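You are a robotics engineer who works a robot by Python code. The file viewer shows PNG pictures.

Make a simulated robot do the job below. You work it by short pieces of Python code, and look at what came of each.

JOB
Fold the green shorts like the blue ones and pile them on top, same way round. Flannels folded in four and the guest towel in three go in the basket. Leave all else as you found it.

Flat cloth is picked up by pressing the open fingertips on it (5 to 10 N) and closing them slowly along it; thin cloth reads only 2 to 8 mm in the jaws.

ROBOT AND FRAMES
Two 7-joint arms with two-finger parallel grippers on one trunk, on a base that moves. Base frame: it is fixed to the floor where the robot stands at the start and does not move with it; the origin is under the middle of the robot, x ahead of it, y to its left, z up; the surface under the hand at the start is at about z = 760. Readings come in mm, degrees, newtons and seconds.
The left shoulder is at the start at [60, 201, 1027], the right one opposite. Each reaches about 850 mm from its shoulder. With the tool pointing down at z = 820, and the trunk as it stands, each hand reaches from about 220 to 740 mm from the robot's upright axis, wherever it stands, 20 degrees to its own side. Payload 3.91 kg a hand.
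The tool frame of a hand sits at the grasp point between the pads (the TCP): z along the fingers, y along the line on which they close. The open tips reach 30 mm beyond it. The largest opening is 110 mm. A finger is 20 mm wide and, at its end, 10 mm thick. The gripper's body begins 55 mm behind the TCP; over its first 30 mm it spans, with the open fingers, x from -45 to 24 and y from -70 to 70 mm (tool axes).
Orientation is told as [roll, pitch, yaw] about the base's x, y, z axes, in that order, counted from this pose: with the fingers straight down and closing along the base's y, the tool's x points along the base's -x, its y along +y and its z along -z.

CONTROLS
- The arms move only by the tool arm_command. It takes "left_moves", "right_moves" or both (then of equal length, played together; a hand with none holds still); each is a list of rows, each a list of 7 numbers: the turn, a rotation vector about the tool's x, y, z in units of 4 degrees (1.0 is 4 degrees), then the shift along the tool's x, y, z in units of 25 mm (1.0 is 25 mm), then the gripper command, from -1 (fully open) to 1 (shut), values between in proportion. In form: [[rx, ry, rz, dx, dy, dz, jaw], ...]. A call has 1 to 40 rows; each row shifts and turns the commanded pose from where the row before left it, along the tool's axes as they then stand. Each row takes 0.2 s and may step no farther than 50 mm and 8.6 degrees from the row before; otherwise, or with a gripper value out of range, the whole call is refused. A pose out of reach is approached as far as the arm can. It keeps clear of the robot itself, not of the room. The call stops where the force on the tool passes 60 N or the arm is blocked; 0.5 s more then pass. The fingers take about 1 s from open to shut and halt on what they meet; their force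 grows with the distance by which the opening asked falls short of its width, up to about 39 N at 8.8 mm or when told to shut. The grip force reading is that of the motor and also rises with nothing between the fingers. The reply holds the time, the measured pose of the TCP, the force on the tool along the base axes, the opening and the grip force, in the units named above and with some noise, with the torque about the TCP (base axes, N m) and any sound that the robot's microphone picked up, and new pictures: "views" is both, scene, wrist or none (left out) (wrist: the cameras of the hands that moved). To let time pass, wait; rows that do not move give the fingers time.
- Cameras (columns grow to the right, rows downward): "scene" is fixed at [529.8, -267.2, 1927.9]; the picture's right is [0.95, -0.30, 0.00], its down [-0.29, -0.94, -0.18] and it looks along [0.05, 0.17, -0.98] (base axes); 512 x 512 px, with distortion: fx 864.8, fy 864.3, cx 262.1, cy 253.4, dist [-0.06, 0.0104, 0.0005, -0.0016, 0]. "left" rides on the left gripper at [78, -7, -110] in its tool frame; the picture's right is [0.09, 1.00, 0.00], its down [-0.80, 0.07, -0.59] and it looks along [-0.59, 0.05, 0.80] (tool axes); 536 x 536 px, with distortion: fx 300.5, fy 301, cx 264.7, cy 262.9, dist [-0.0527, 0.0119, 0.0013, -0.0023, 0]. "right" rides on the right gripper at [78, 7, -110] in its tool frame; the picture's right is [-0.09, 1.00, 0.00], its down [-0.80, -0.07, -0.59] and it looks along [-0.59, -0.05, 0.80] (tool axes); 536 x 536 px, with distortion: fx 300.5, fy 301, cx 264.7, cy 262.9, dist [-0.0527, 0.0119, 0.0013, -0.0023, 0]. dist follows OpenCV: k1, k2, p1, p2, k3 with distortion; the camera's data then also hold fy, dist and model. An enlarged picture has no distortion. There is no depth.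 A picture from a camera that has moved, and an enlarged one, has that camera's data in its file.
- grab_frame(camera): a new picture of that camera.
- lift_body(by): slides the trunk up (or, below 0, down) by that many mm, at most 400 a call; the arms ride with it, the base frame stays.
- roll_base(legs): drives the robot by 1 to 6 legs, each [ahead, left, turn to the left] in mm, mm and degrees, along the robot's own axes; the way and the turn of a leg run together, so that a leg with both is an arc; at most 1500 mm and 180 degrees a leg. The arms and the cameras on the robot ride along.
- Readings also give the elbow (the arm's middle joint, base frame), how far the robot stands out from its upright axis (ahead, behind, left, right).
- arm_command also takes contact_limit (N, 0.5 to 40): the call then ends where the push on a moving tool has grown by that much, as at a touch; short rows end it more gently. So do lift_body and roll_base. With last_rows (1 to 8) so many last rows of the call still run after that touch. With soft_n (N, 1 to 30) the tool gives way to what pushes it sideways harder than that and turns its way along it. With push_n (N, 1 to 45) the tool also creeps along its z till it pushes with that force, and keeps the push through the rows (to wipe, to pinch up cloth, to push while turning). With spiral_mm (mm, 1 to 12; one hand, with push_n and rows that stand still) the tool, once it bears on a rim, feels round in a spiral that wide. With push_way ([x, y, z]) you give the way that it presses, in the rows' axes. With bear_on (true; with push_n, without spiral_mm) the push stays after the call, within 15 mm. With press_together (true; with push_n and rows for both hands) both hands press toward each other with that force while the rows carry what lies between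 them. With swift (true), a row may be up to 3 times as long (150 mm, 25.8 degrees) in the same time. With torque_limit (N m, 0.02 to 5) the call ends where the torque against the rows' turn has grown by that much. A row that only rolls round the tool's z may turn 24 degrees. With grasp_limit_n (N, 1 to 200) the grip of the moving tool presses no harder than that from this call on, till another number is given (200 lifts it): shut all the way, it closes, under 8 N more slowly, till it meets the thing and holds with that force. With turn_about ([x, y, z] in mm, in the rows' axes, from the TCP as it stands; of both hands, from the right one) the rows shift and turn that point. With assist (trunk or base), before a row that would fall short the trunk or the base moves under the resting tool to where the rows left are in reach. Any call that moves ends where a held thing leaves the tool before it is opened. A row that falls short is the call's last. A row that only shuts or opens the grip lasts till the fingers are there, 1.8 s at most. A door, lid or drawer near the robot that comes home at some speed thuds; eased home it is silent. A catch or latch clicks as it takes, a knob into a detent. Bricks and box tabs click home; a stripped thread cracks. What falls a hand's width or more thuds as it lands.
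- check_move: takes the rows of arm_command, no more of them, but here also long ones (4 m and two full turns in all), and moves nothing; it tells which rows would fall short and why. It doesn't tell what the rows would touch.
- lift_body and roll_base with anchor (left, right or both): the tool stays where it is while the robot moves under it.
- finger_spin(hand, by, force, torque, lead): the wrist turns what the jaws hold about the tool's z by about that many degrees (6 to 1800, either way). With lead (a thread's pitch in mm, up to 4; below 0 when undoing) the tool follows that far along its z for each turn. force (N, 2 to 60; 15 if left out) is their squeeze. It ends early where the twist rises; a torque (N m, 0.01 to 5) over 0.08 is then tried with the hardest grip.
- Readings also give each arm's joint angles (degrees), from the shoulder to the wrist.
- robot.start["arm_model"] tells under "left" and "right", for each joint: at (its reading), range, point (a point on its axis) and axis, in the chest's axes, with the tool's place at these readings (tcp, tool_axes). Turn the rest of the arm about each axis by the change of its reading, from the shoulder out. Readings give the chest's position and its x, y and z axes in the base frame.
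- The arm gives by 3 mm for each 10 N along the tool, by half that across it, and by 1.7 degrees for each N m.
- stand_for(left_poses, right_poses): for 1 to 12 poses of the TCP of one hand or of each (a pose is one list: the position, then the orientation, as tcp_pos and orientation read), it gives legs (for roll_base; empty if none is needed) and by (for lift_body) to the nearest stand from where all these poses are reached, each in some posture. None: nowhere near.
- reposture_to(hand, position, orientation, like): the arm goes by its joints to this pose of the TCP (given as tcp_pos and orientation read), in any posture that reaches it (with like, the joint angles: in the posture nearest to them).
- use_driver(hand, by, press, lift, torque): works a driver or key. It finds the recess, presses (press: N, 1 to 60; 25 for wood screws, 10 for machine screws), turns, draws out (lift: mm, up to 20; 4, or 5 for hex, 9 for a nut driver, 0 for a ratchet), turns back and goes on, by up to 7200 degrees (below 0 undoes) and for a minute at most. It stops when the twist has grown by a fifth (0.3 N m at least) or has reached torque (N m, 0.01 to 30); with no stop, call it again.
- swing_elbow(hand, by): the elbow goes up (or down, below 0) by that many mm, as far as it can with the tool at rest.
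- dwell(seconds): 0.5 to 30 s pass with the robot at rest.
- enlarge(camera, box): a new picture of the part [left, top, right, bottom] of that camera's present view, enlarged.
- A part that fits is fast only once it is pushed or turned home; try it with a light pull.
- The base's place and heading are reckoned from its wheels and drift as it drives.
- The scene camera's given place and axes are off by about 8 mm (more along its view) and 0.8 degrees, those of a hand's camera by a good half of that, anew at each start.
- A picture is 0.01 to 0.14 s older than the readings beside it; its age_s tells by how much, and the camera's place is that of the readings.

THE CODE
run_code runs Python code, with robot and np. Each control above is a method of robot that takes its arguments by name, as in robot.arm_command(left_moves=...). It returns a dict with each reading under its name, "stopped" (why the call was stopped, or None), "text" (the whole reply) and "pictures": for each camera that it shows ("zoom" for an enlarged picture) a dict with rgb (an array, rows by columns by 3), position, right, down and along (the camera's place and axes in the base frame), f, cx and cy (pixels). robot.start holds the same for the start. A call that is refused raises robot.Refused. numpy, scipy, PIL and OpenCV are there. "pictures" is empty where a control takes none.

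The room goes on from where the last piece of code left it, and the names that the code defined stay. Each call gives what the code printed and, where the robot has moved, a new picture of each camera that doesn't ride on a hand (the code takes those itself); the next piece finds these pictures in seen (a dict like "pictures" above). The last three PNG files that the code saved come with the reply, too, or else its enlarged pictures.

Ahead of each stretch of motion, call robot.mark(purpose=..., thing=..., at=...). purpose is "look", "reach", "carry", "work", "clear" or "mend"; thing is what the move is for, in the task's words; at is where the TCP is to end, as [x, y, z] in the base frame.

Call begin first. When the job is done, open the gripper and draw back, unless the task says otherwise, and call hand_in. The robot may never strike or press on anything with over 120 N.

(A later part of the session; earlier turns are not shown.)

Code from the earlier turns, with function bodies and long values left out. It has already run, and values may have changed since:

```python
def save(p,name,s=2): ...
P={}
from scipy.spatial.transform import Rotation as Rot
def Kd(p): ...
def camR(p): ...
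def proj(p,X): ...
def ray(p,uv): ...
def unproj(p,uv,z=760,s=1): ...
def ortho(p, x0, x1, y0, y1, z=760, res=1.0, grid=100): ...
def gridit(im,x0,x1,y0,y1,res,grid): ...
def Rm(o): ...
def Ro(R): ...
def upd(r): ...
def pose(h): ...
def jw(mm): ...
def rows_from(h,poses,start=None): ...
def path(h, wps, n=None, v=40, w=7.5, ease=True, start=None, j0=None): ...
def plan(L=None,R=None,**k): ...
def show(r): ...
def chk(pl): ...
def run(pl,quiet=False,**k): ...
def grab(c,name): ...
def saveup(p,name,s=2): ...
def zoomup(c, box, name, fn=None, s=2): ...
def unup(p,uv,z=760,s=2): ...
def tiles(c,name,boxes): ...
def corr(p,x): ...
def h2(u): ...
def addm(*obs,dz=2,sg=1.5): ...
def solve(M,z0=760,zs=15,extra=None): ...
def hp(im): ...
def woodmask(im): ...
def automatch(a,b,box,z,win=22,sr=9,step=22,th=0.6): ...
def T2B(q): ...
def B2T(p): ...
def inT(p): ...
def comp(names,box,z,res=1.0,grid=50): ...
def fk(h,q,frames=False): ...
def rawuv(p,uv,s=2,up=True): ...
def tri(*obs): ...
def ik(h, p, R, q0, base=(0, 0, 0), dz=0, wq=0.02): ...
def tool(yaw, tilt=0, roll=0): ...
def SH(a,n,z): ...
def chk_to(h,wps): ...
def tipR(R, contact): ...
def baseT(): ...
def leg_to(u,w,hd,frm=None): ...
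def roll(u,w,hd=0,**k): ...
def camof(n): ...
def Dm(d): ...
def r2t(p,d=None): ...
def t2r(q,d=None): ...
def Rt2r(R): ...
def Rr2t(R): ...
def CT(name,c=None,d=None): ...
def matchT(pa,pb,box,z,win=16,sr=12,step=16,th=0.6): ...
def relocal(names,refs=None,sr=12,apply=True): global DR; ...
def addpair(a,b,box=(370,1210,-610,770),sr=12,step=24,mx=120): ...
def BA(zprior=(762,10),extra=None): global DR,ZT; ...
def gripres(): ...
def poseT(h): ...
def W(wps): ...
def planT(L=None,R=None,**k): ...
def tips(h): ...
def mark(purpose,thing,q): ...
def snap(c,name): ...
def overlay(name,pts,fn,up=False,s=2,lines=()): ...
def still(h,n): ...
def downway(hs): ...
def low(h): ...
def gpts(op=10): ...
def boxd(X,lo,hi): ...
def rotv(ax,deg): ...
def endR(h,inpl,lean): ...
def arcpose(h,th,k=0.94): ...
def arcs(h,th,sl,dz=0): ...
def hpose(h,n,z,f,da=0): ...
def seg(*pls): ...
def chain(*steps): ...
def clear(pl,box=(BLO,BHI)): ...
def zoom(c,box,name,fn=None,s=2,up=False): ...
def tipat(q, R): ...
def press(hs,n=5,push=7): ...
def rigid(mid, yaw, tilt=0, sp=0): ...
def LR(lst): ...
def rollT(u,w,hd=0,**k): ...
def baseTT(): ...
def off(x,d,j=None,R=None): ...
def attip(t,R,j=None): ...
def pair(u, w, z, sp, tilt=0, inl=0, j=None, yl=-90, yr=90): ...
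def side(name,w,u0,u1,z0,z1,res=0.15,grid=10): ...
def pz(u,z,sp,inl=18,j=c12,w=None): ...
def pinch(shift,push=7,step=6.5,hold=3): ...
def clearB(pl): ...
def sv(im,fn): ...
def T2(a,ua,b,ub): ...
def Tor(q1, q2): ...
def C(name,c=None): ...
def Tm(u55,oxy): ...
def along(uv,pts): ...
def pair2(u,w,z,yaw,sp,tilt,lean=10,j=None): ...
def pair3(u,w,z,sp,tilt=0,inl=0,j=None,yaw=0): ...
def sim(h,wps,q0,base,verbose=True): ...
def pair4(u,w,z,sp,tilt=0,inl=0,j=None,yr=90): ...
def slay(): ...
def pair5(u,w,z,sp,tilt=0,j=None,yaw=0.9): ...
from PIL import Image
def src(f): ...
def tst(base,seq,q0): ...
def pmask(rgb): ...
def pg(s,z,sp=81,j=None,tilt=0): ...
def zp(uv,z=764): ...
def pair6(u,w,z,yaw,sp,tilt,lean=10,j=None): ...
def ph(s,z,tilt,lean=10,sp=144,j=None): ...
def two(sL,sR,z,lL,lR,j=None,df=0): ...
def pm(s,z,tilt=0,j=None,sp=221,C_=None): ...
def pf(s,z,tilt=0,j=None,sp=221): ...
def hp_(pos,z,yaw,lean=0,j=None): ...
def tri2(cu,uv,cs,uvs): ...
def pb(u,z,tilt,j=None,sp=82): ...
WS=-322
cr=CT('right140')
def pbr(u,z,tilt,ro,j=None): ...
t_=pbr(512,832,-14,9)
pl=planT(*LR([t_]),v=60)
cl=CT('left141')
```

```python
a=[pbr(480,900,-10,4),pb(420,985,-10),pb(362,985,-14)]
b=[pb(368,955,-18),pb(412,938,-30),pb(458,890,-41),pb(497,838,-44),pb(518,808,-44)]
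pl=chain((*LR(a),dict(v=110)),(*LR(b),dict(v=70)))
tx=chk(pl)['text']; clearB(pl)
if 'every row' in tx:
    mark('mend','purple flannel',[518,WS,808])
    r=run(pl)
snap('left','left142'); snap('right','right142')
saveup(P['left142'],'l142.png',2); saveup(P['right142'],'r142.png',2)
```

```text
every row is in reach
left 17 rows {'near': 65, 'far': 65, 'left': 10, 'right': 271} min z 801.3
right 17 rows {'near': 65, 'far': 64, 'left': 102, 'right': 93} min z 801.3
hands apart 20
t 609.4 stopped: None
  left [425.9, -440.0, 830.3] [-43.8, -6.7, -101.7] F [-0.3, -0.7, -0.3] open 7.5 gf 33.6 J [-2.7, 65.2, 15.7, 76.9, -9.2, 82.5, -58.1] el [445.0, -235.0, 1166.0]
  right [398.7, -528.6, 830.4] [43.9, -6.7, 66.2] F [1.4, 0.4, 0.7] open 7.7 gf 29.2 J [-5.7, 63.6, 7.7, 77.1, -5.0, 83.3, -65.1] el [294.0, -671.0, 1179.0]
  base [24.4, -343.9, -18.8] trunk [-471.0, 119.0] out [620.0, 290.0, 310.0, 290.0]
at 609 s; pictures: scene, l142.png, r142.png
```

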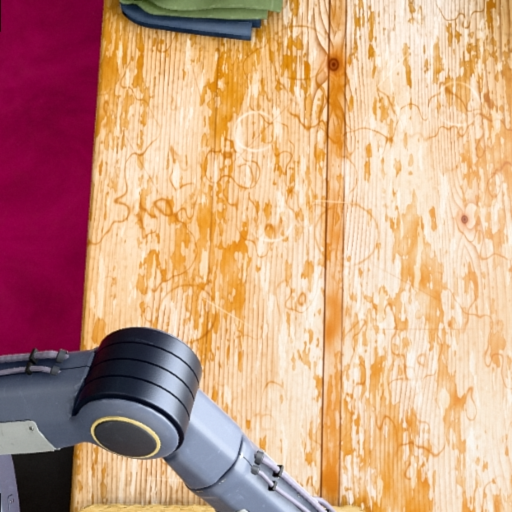

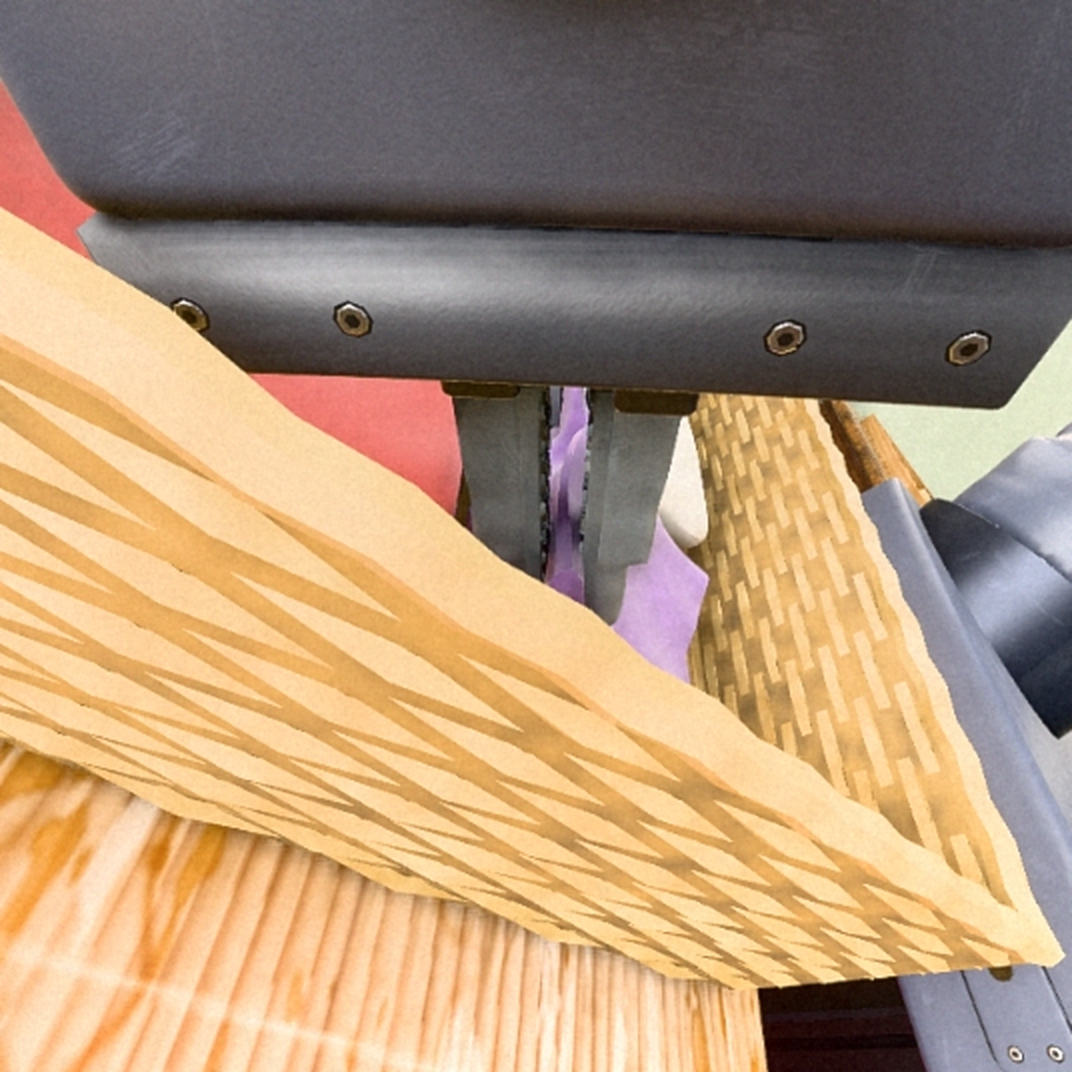

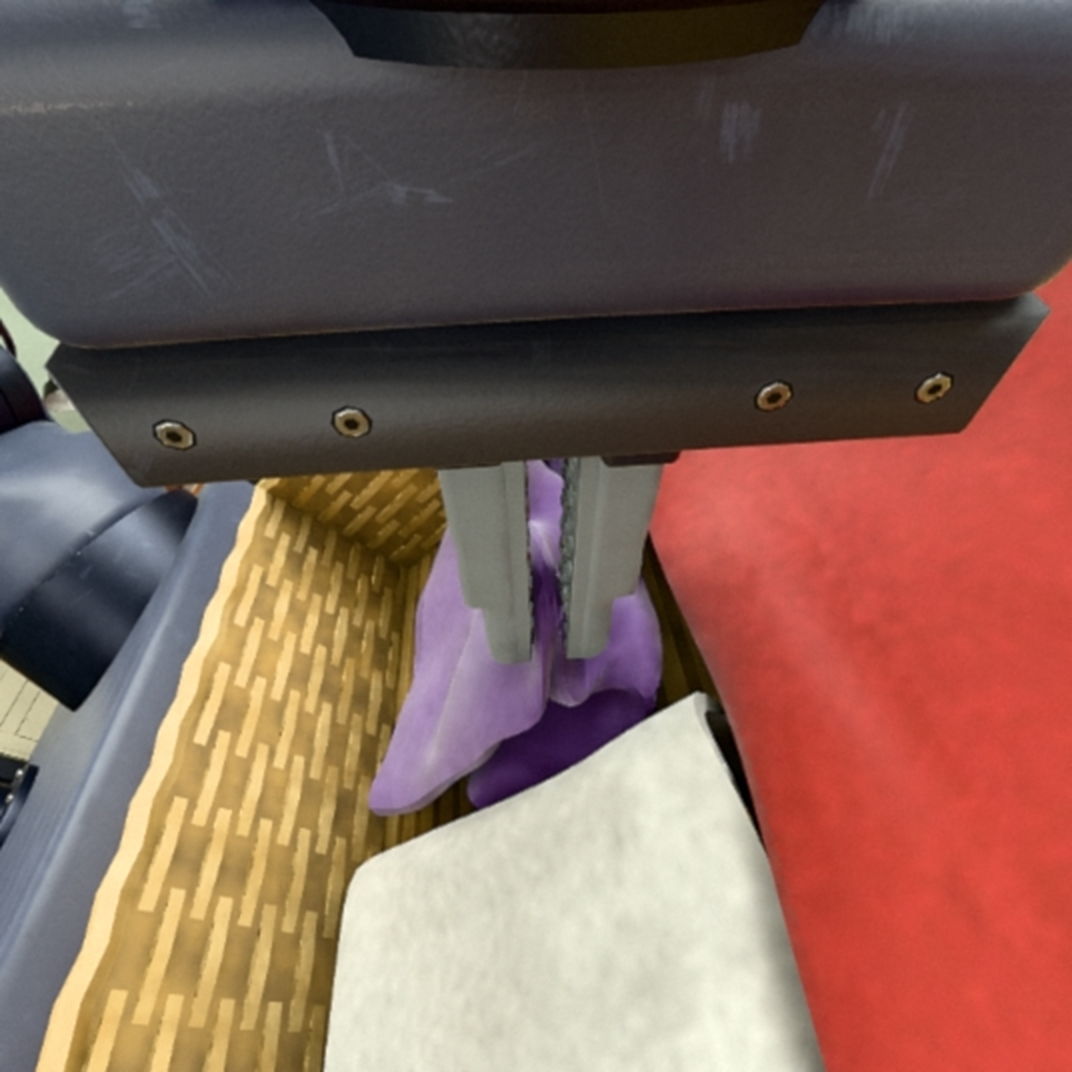

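```python
print(tips('left'),tips('right'),baseTT())
snap('left','left143');snap('right','right143')
saveup(P['left143'],'a.png',2);saveup(P['right143'],'b.png',2)
zoom('scene',[230,200,430,400],'sc143',fn='c.png')
```

```text
[ 517.3 -279.7  808.8] [ 518.5 -363.   808.9] [ 126.  -306.3   -1. ]
at 609 s; pictures: a.png, b.png, c.png
```

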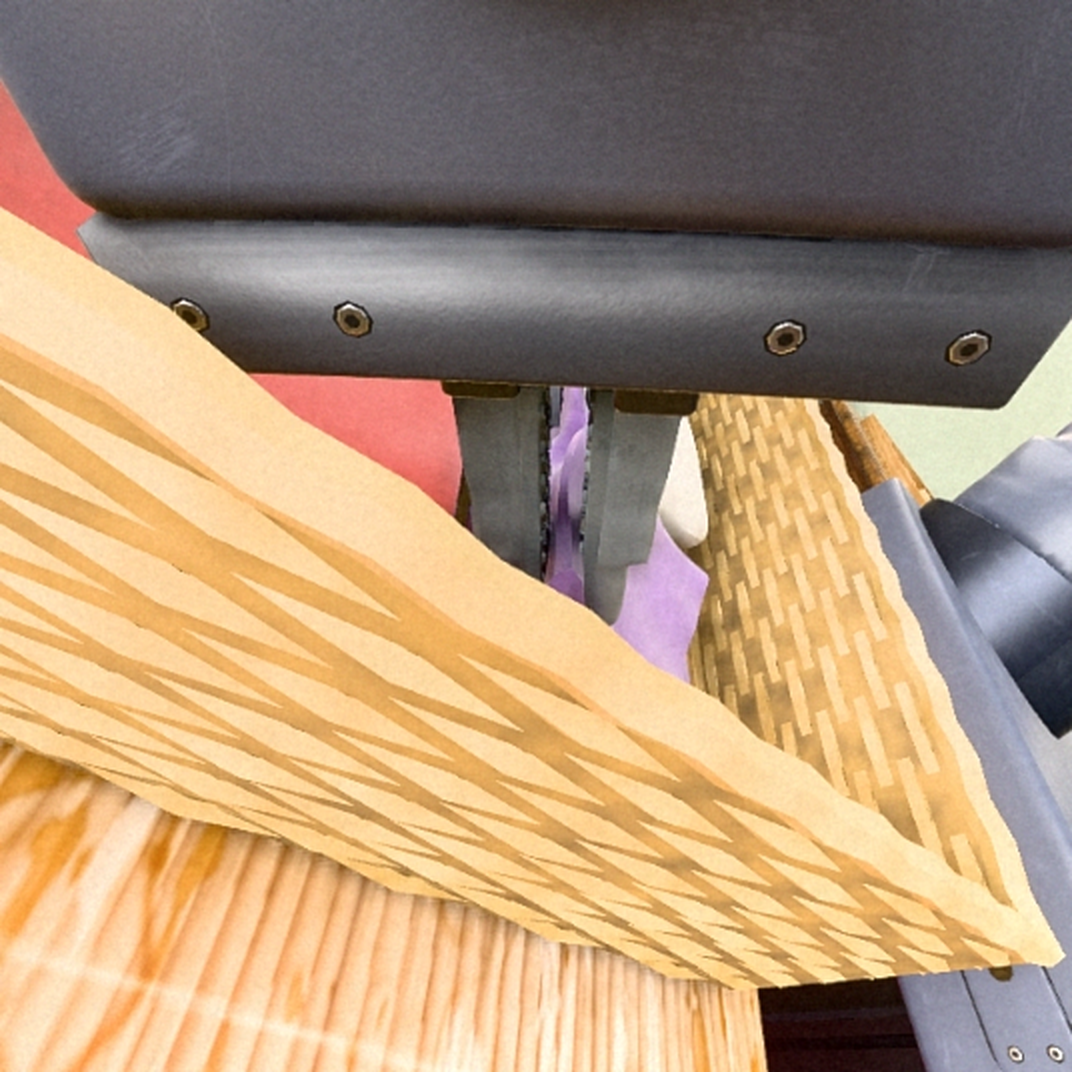

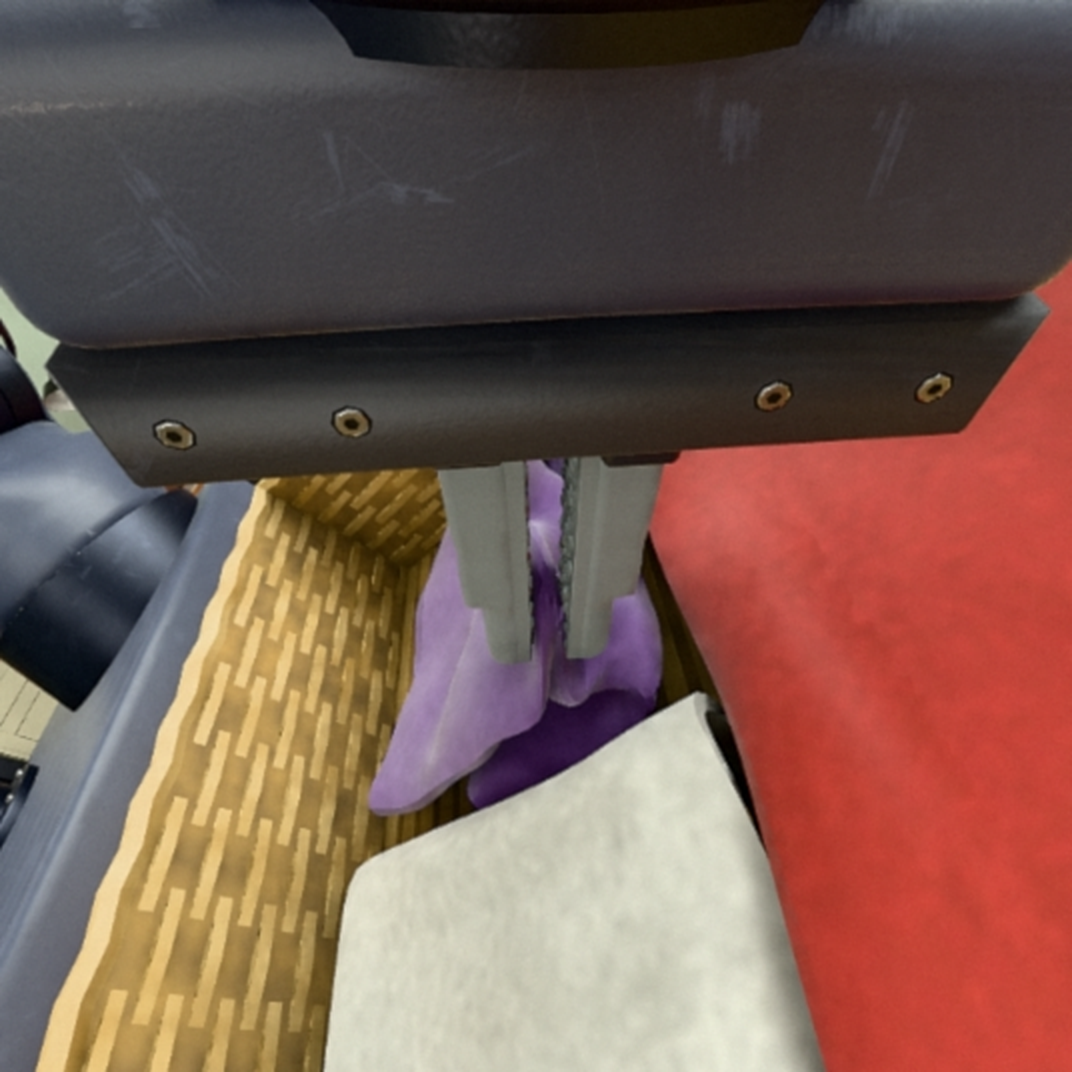

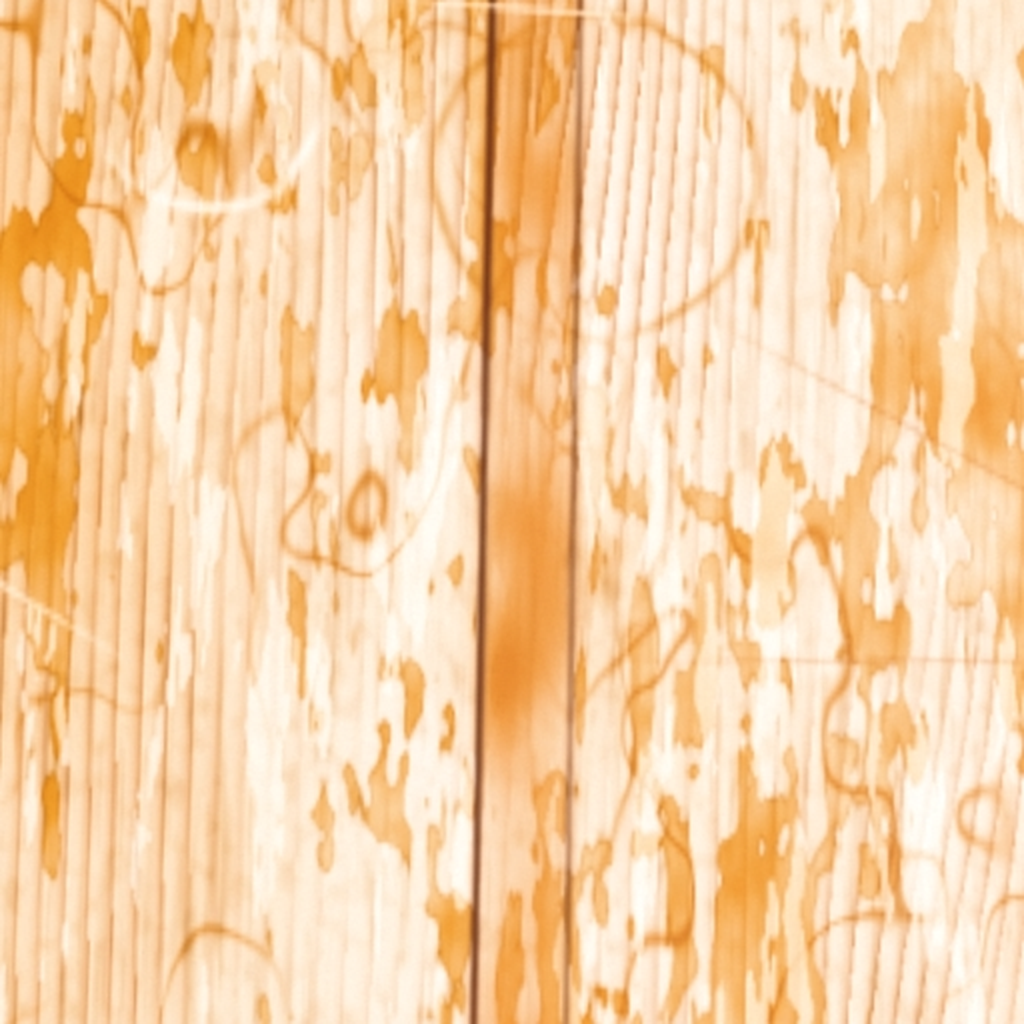

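```python
snap('scene','sc143f')
Image.fromarray(P['sc143f']['rgb']).resize((1024,1024),Image.LANCZOS).save('c.png')
print(T2(CT('right143'),(372,800),CT('left143'),(708,578)))
for z in (770,775,780,790):
    print(z,'top',unup(CT('right143'),(372,800),z),'bot',unup(CT('right143'),(472,795),z),'belly',unup(CT('right143'),(658,690),z))
zoomup('right',[330,480,750,900],'zr143',fn='a.png')
```

```text
(array([ 410.8, -367.6,  790.4]), [1.6, 1.6])
770 top [[ 380.7 -352.4  770. ]] bot [[ 444.3 -372.3  770. ]] belly [[ 524.7 -370.3  770. ]]
775 top [[ 388.8 -356.4  775. ]] bot [[ 450.  -375.5  775. ]] belly [[ 527.5 -373.6  775. ]]
780 top [[ 396.9 -360.4  780. ]] bot [[ 455.7 -378.8  780. ]] belly [[ 530.2 -376.9  780. ]]
790 top [[ 413.1 -368.3  790. ]] bot [[ 467.2 -385.3  790. ]] belly [[ 535.8 -383.5  790. ]]
at 609 s; pictures: c.png, a.png
```

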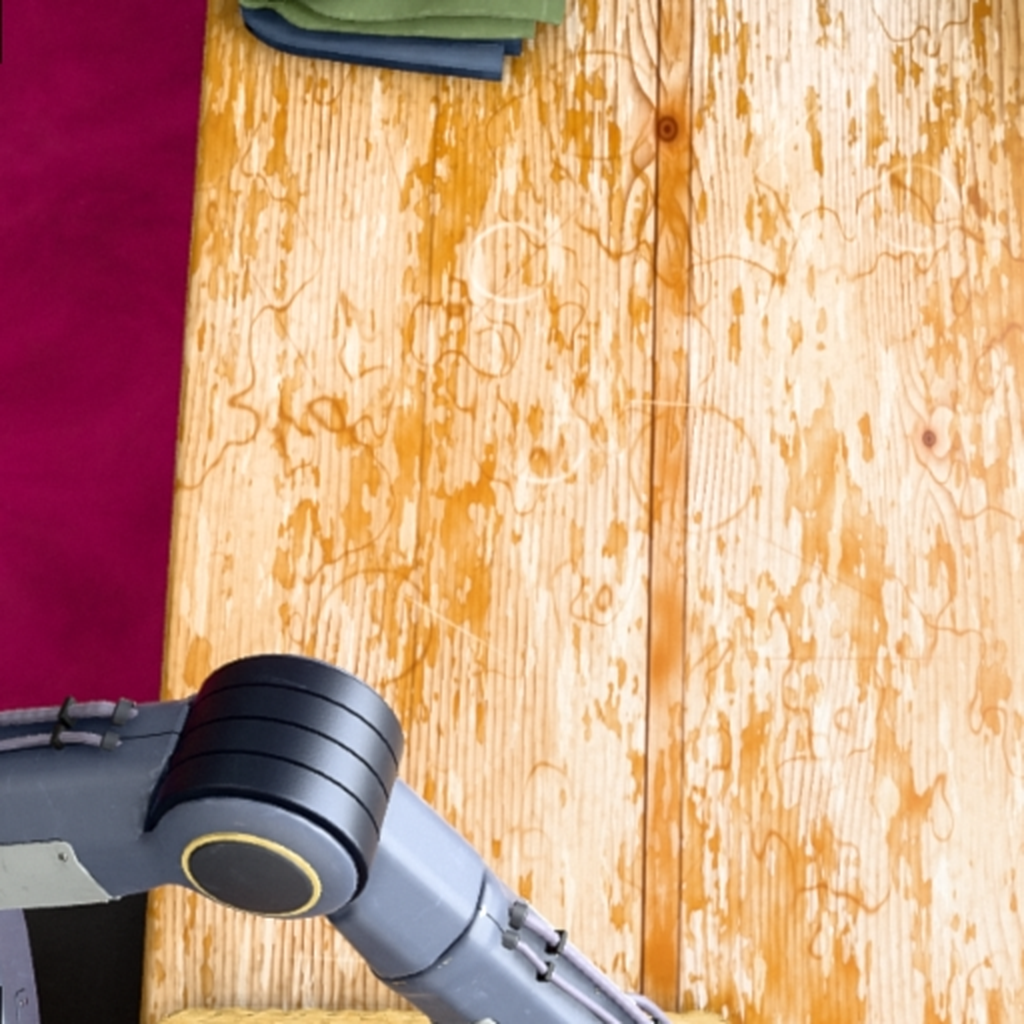

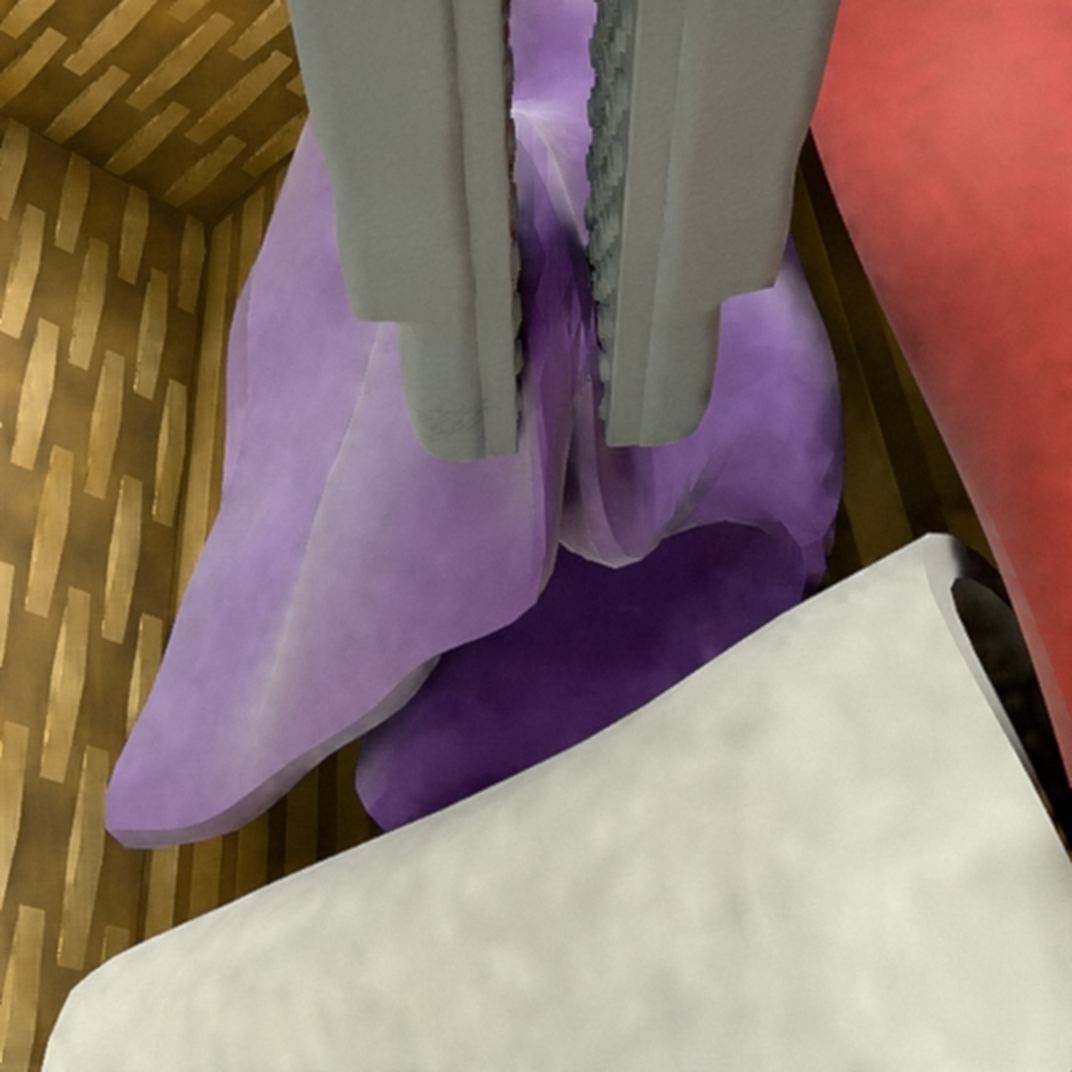

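```python
pl=planT(*LR([pb(532,814,-44),pb(546,811,-44)]),v=35)
clearB(pl); t=chk(pl)['text']; print(t[:300])
if 'every row' in t:
    mark('carry','purple flannel',[546,WS,811])
    run(pl)
    snap('left','left144');snap('right','right144')
    saveup(P['left144'],'b.png',2); saveup(P['right144'],'c.png',2)
    zoomup('right',[280,480,750,950],'zr144',fn='a.png')
    print(tips('left'),tips('right'))
```

```text
left 1 rows {'near': 140, 'far': 45, 'left': 10, 'right': 276} min z 804.3
right 1 rows {'near': 140, 'far': 45, 'left': 102, 'right': 94} min z 804.3
hands apart 20
every row is in reach
every row is in reach
t 610.1 stopped: None
  left [452.9, -449.6, 832.4] [-44.8, -6.1, -101.1] F [0.0, -0.2, -0.4] open 7.5 gf 33.8 J [-3.2, 68.6, 15.3, 68.1, -9.1, 88.5, -58.5] el [450.0, -247.0, 1149.0]
  right [425.9, -537.0, 832.3] [44.3, -6.2, 66.1] F [1.5, 0.0, 0.4] open 7.7 gf 29.2 J [-5.9, 67.0, 7.5, 68.6, -5.2, 88.9, -65.4] el [304.0, -666.0, 1163.0]
  base [24.5, -344.0, -18.8] trunk [-471.0, 119.0] out [640.0, 290.0, 300.0, 290.0]
[ 545.6 -280.6  811.2] [ 546.8 -362.8  811. ]
at 610 s; pictures: scene, b.png, c.png, a.png
```

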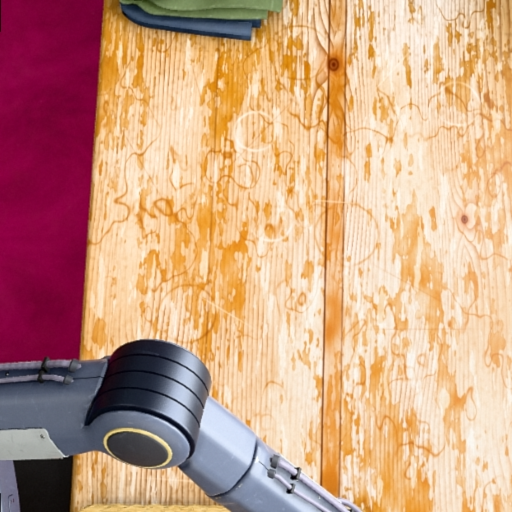

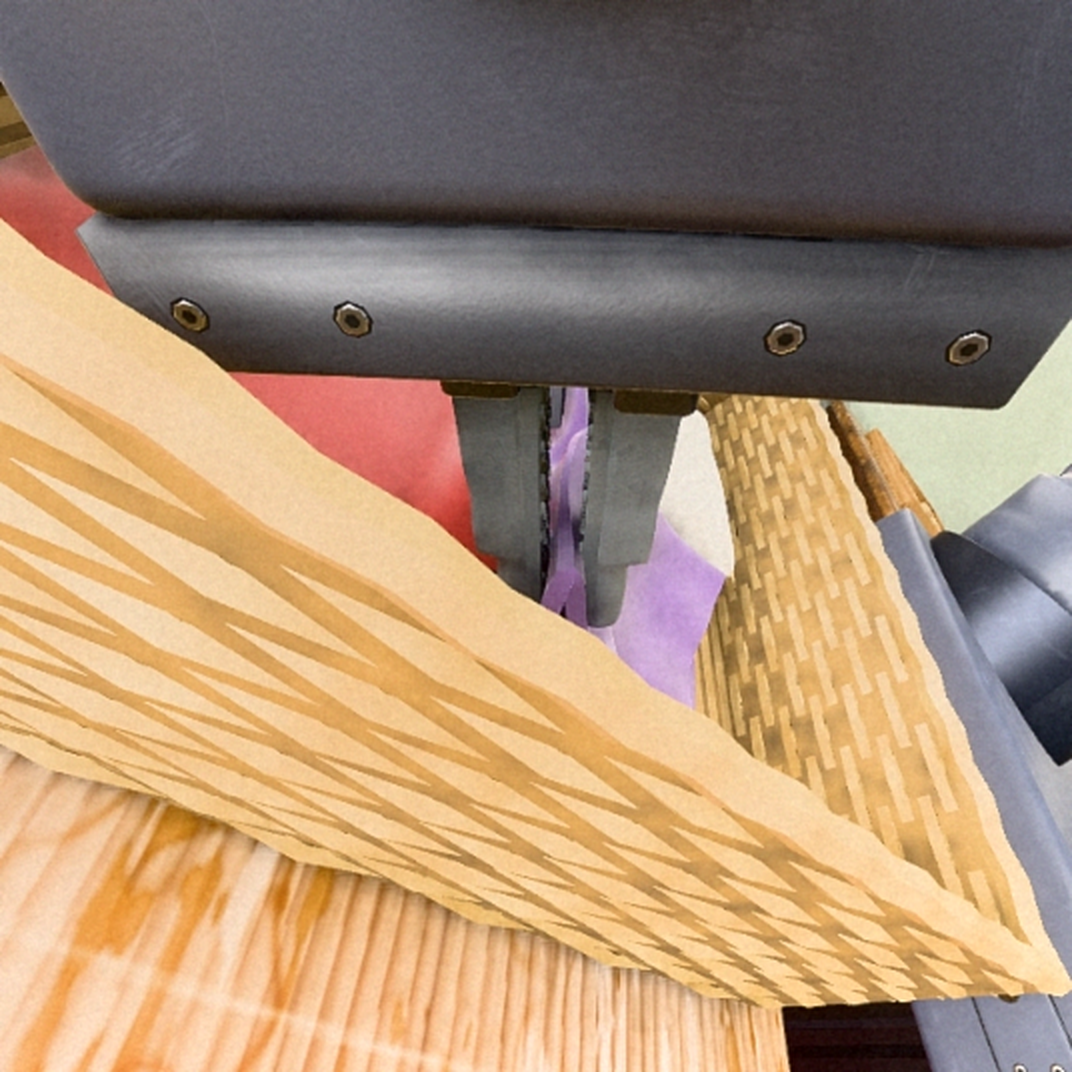

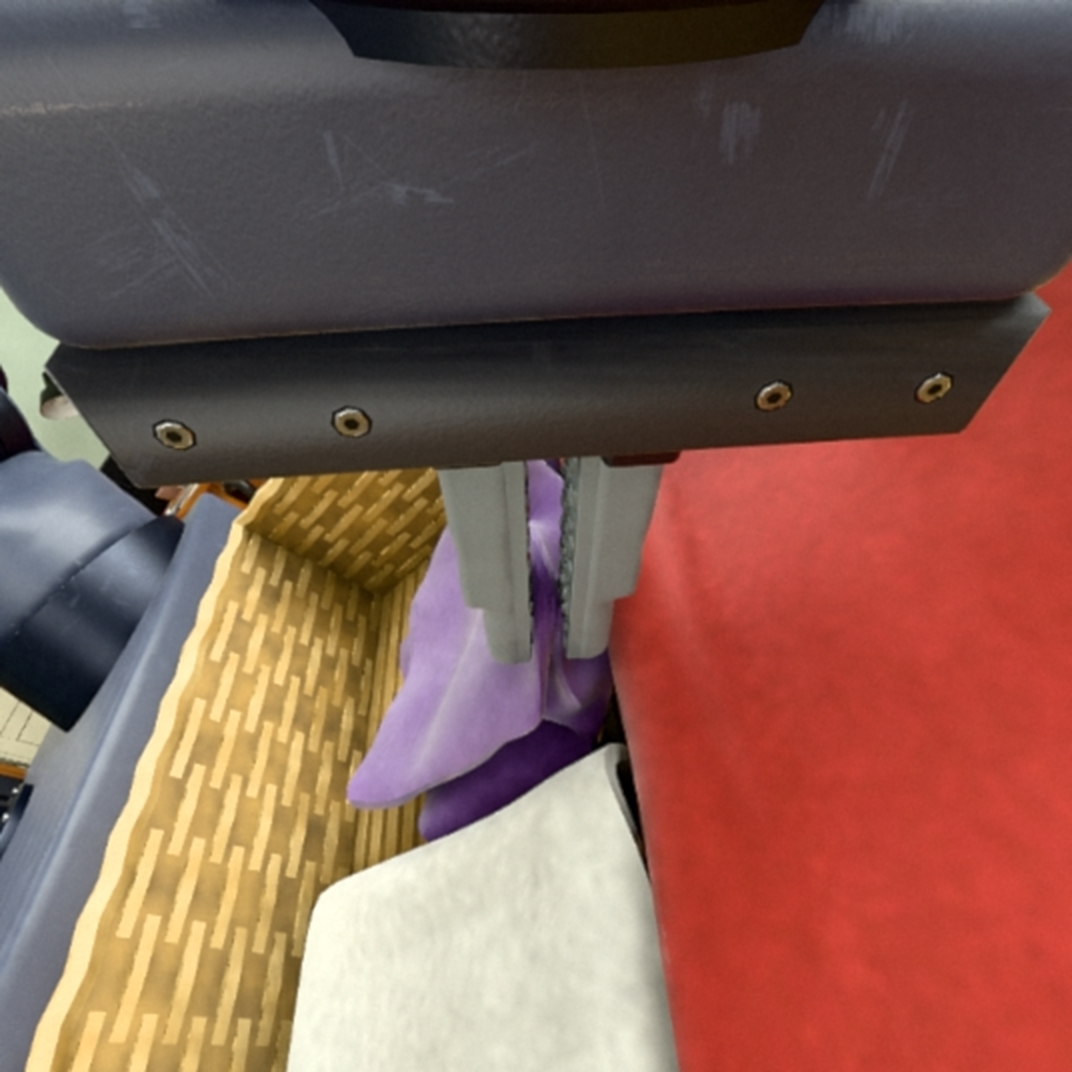

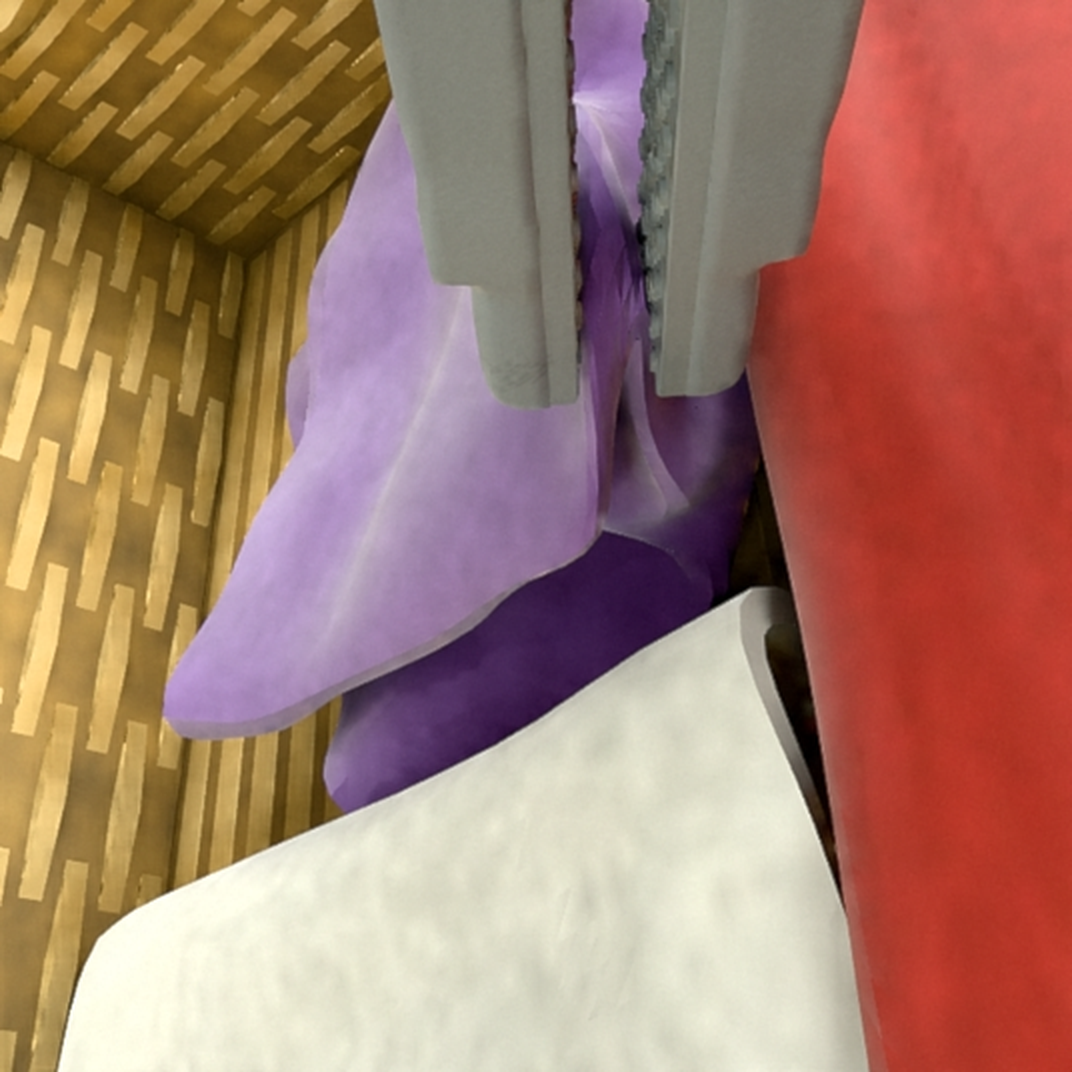

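```python
print(T2(CT('right144'),(349,800),CT('left144'),(725,578)))
print(T2(CT('right144'),(420,822),CT('right143'),(470,793)))
for z in (770,775,780,790,800):
    print(z,'top',unup(CT('right144'),(349,800),z),'bot',unup(CT('right144'),(420,822),z),'belly',unup(CT('right144'),(598,735),z))
```

```text
(array([ 435.1, -368. ,  800.4]), [1.4, 1.4])
(array([ 464. , -382.7,  788.2]), [0.4, 0.4])
770 top [[ 384.  -343.4  770. ]] bot [[ 438.6 -370.5  770. ]] belly [[ 527.1 -372.8  770. ]]
775 top [[ 392.8 -347.6  775. ]] bot [[ 445.4 -373.7  775. ]] belly [[ 530.8 -376.   775. ]]
780 top [[ 401.7 -351.8  780. ]] bot [[ 452.3 -376.9  780. ]] belly [[ 534.4 -379.1  780. ]]
790 top [[ 419.4 -360.2  790. ]] bot [[ 466.1 -383.4  790. ]] belly [[ 541.8 -385.4  790. ]]
800 top [[ 437.2 -368.7  800. ]] bot [[ 479.9 -389.8  800. ]] belly [[ 549.1 -391.7  800. ]]
at 610 s; pictures: none, as the robot has not moved
```

```python
a=[pb(553,811,-44)]
b=[pb(554,812,-44,jw(23))]
c=[pb(578,837,-42,jw(24)),pb(585,885,-22,jw(36)),pb(545,950,0,jw(44))]
pl1=chain((*LR(a),dict(n=2)),(*LR(b),dict(n=2)),(*LR(b),dict(n=2)))
pl=chain((*LR(a),dict(n=2)),(*LR(b),dict(n=2)),(*LR(b),dict(n=2)),(*LR(c[:1]),dict(n=3)),(*LR(c[1:]),dict(v=28)))
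clearB(pl); t=chk(pl)['text']; print(t[:300])
```

```text
left 16 rows {'near': 140, 'far': 40, 'left': 10, 'right': 276} min z 797.4
right 16 rows {'near': 140, 'far': 40, 'left': 102, 'right': 94} min z 797.4
hands apart 19
every row is in reach
every row is in reach
at 610 s; pictures: scene
```

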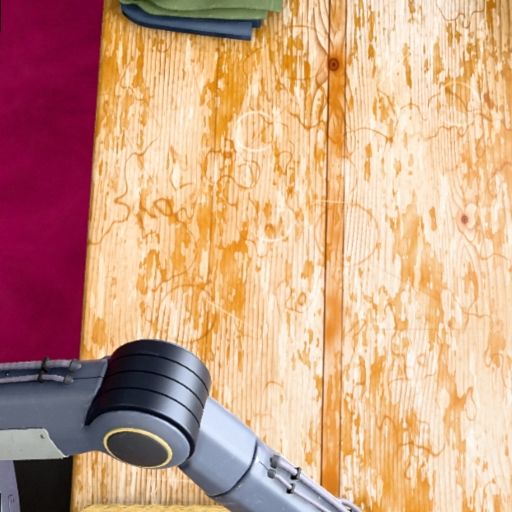

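```python
pl=chain((*LR(a),dict(n=2)),(*LR(b),dict(n=2)),(*LR(b),dict(n=2)),(*LR(c[:1]),dict(n=3)))
mark('clear','purple flannel',[578,WS,837])
run(pl)
snap('left','left145');snap('right','right145')
saveup(P['left145'],'b.png',2); saveup(P['right145'],'c.png',2)
```

```text
t 613.6 stopped: None
  left [482.4, -459.7, 859.3] [-42.0, -6.9, -101.4] F [0.5, 0.3, -0.1] open 23.0 gf 0.0 J [-4.4, 68.2, 15.7, 61.2, -9.4, 93.1, -59.2] el [447.0, -251.0, 1154.0]
  right [454.9, -546.6, 858.4] [42.7, -6.9, 66.7] F [0.9, 0.0, 0.4] open 23.1 gf 0.0 J [-6.7, 67.4, 7.9, 60.7, -5.5, 94.9, -66.0] el [306.0, -662.0, 1162.0]
  base [24.4, -343.9, -18.8] trunk [-471.0, 119.0] out [670.0, 290.0, 300.0, 290.0]
at 614 s; pictures: scene, b.png, c.png
```

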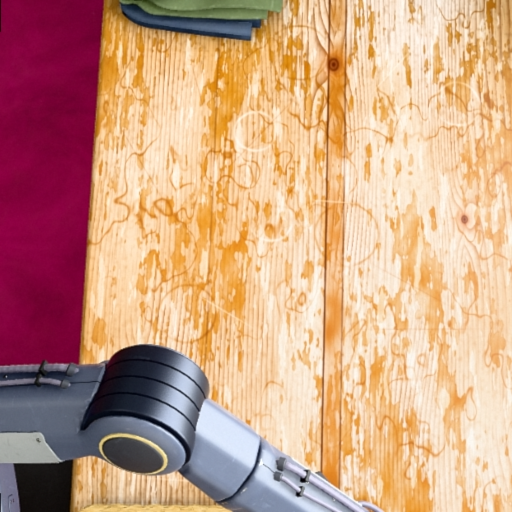

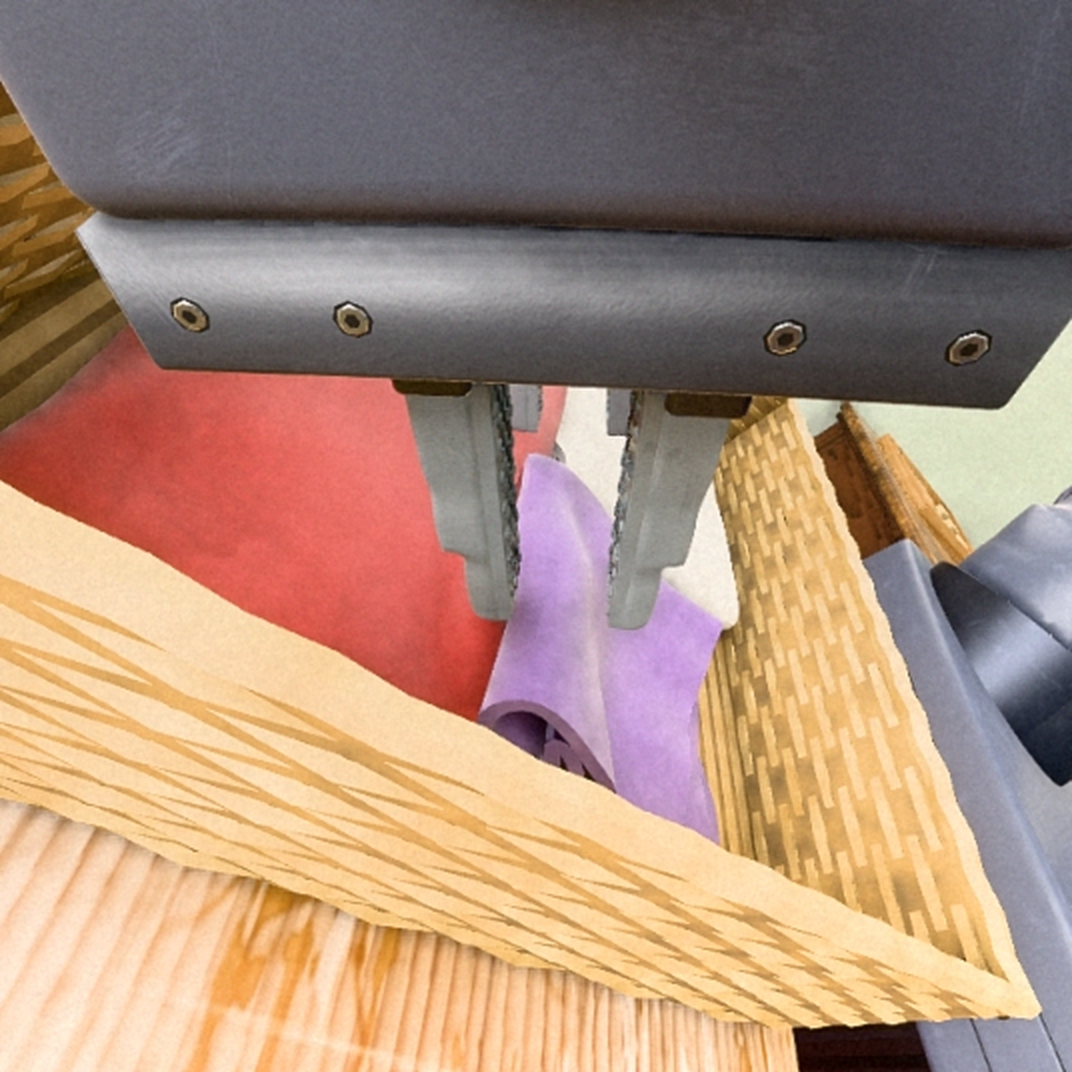

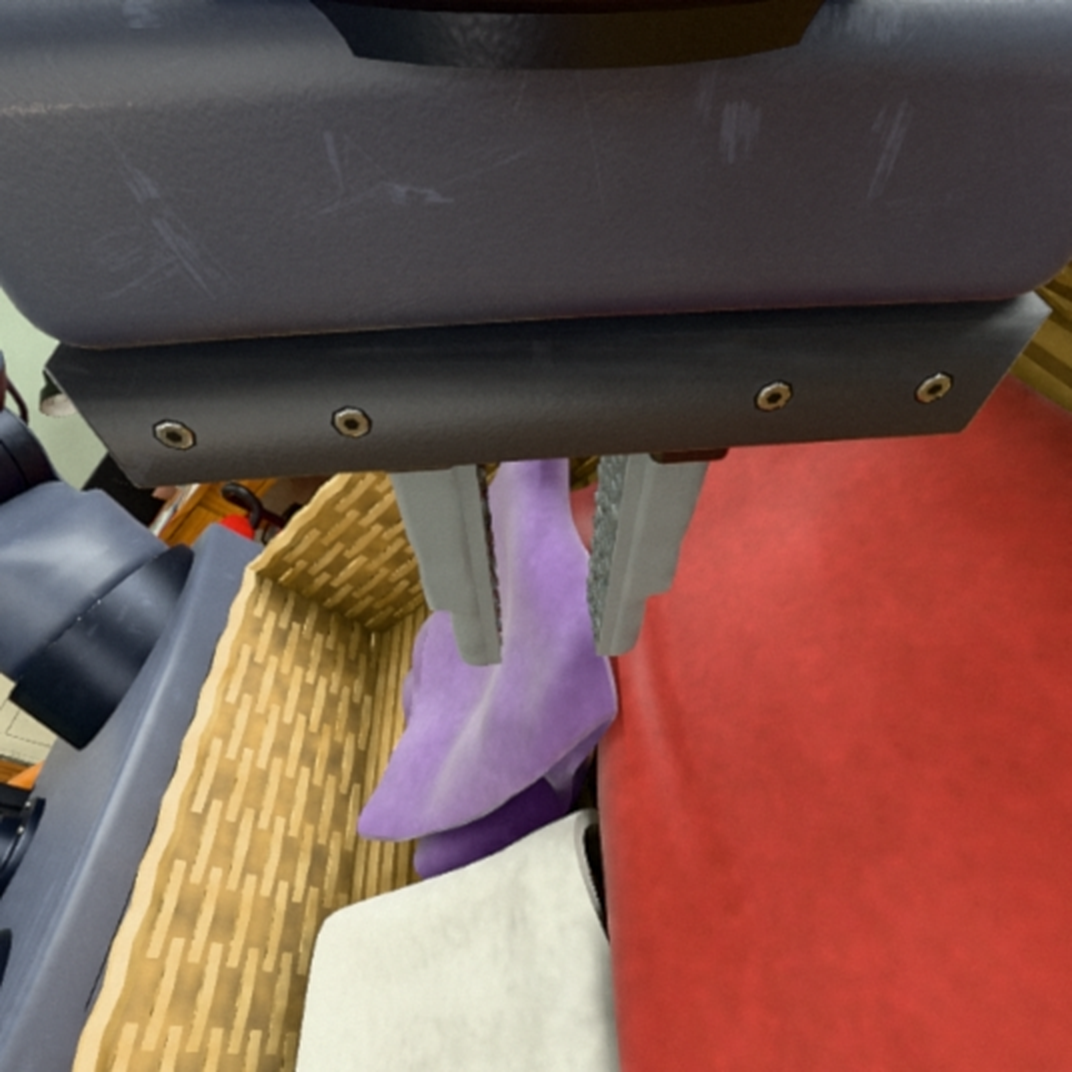

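```python
pl=planT(*LR([pb(582,885,-22,jw(36)),pb(530,950,0,jw(44))]),v=28)
clearB(pl); t=chk(pl)['text']; print(t[:100])
if 'every row' in t:
    mark('clear','purple flannel',[530,WS,950])
    run(pl)
    snap('left','left146');snap('right','right146')
    saveup(P['left146'],'b.png',2); saveup(P['right146'],'c.png',2)
```

```text
left 7 rows {'near': 136, 'far': 56, 'left': 22, 'right': 277} min z 831.2
right 7 rows {'near': 136, 'far': 54, 'left': 105, 'right': 115} min z 830.2
hands apart 19
every row is in reach
every row is in reach
t 615.4 stopped: None
  left [418.6, -438.6, 979.5] [-0.2, -8.8, -107.3] F [0.2, 0.0, 0.6] open 43.2 gf 0.1 J [-14.4, 27.7, 16.9, 104.3, -21.2, 56.5, -46.2] el [309.0, -157.0, 1322.0]
  right [390.1, -525.7, 979.5] [-0.2, -9.1, 72.4] F [1.0, 0.0, 0.1] open 43.7 gf 0.2 J [-17.7, 25.1, 8.8, 105.8, -16.7, 55.3, -54.9] el [125.0, -657.0, 1330.0]
  base [24.4, -344.0, -18.8] trunk [-471.0, 119.0] out [460.0, 290.0, 340.0, 340.0]
at 615 s; pictures: scene, b.png, c.png
```

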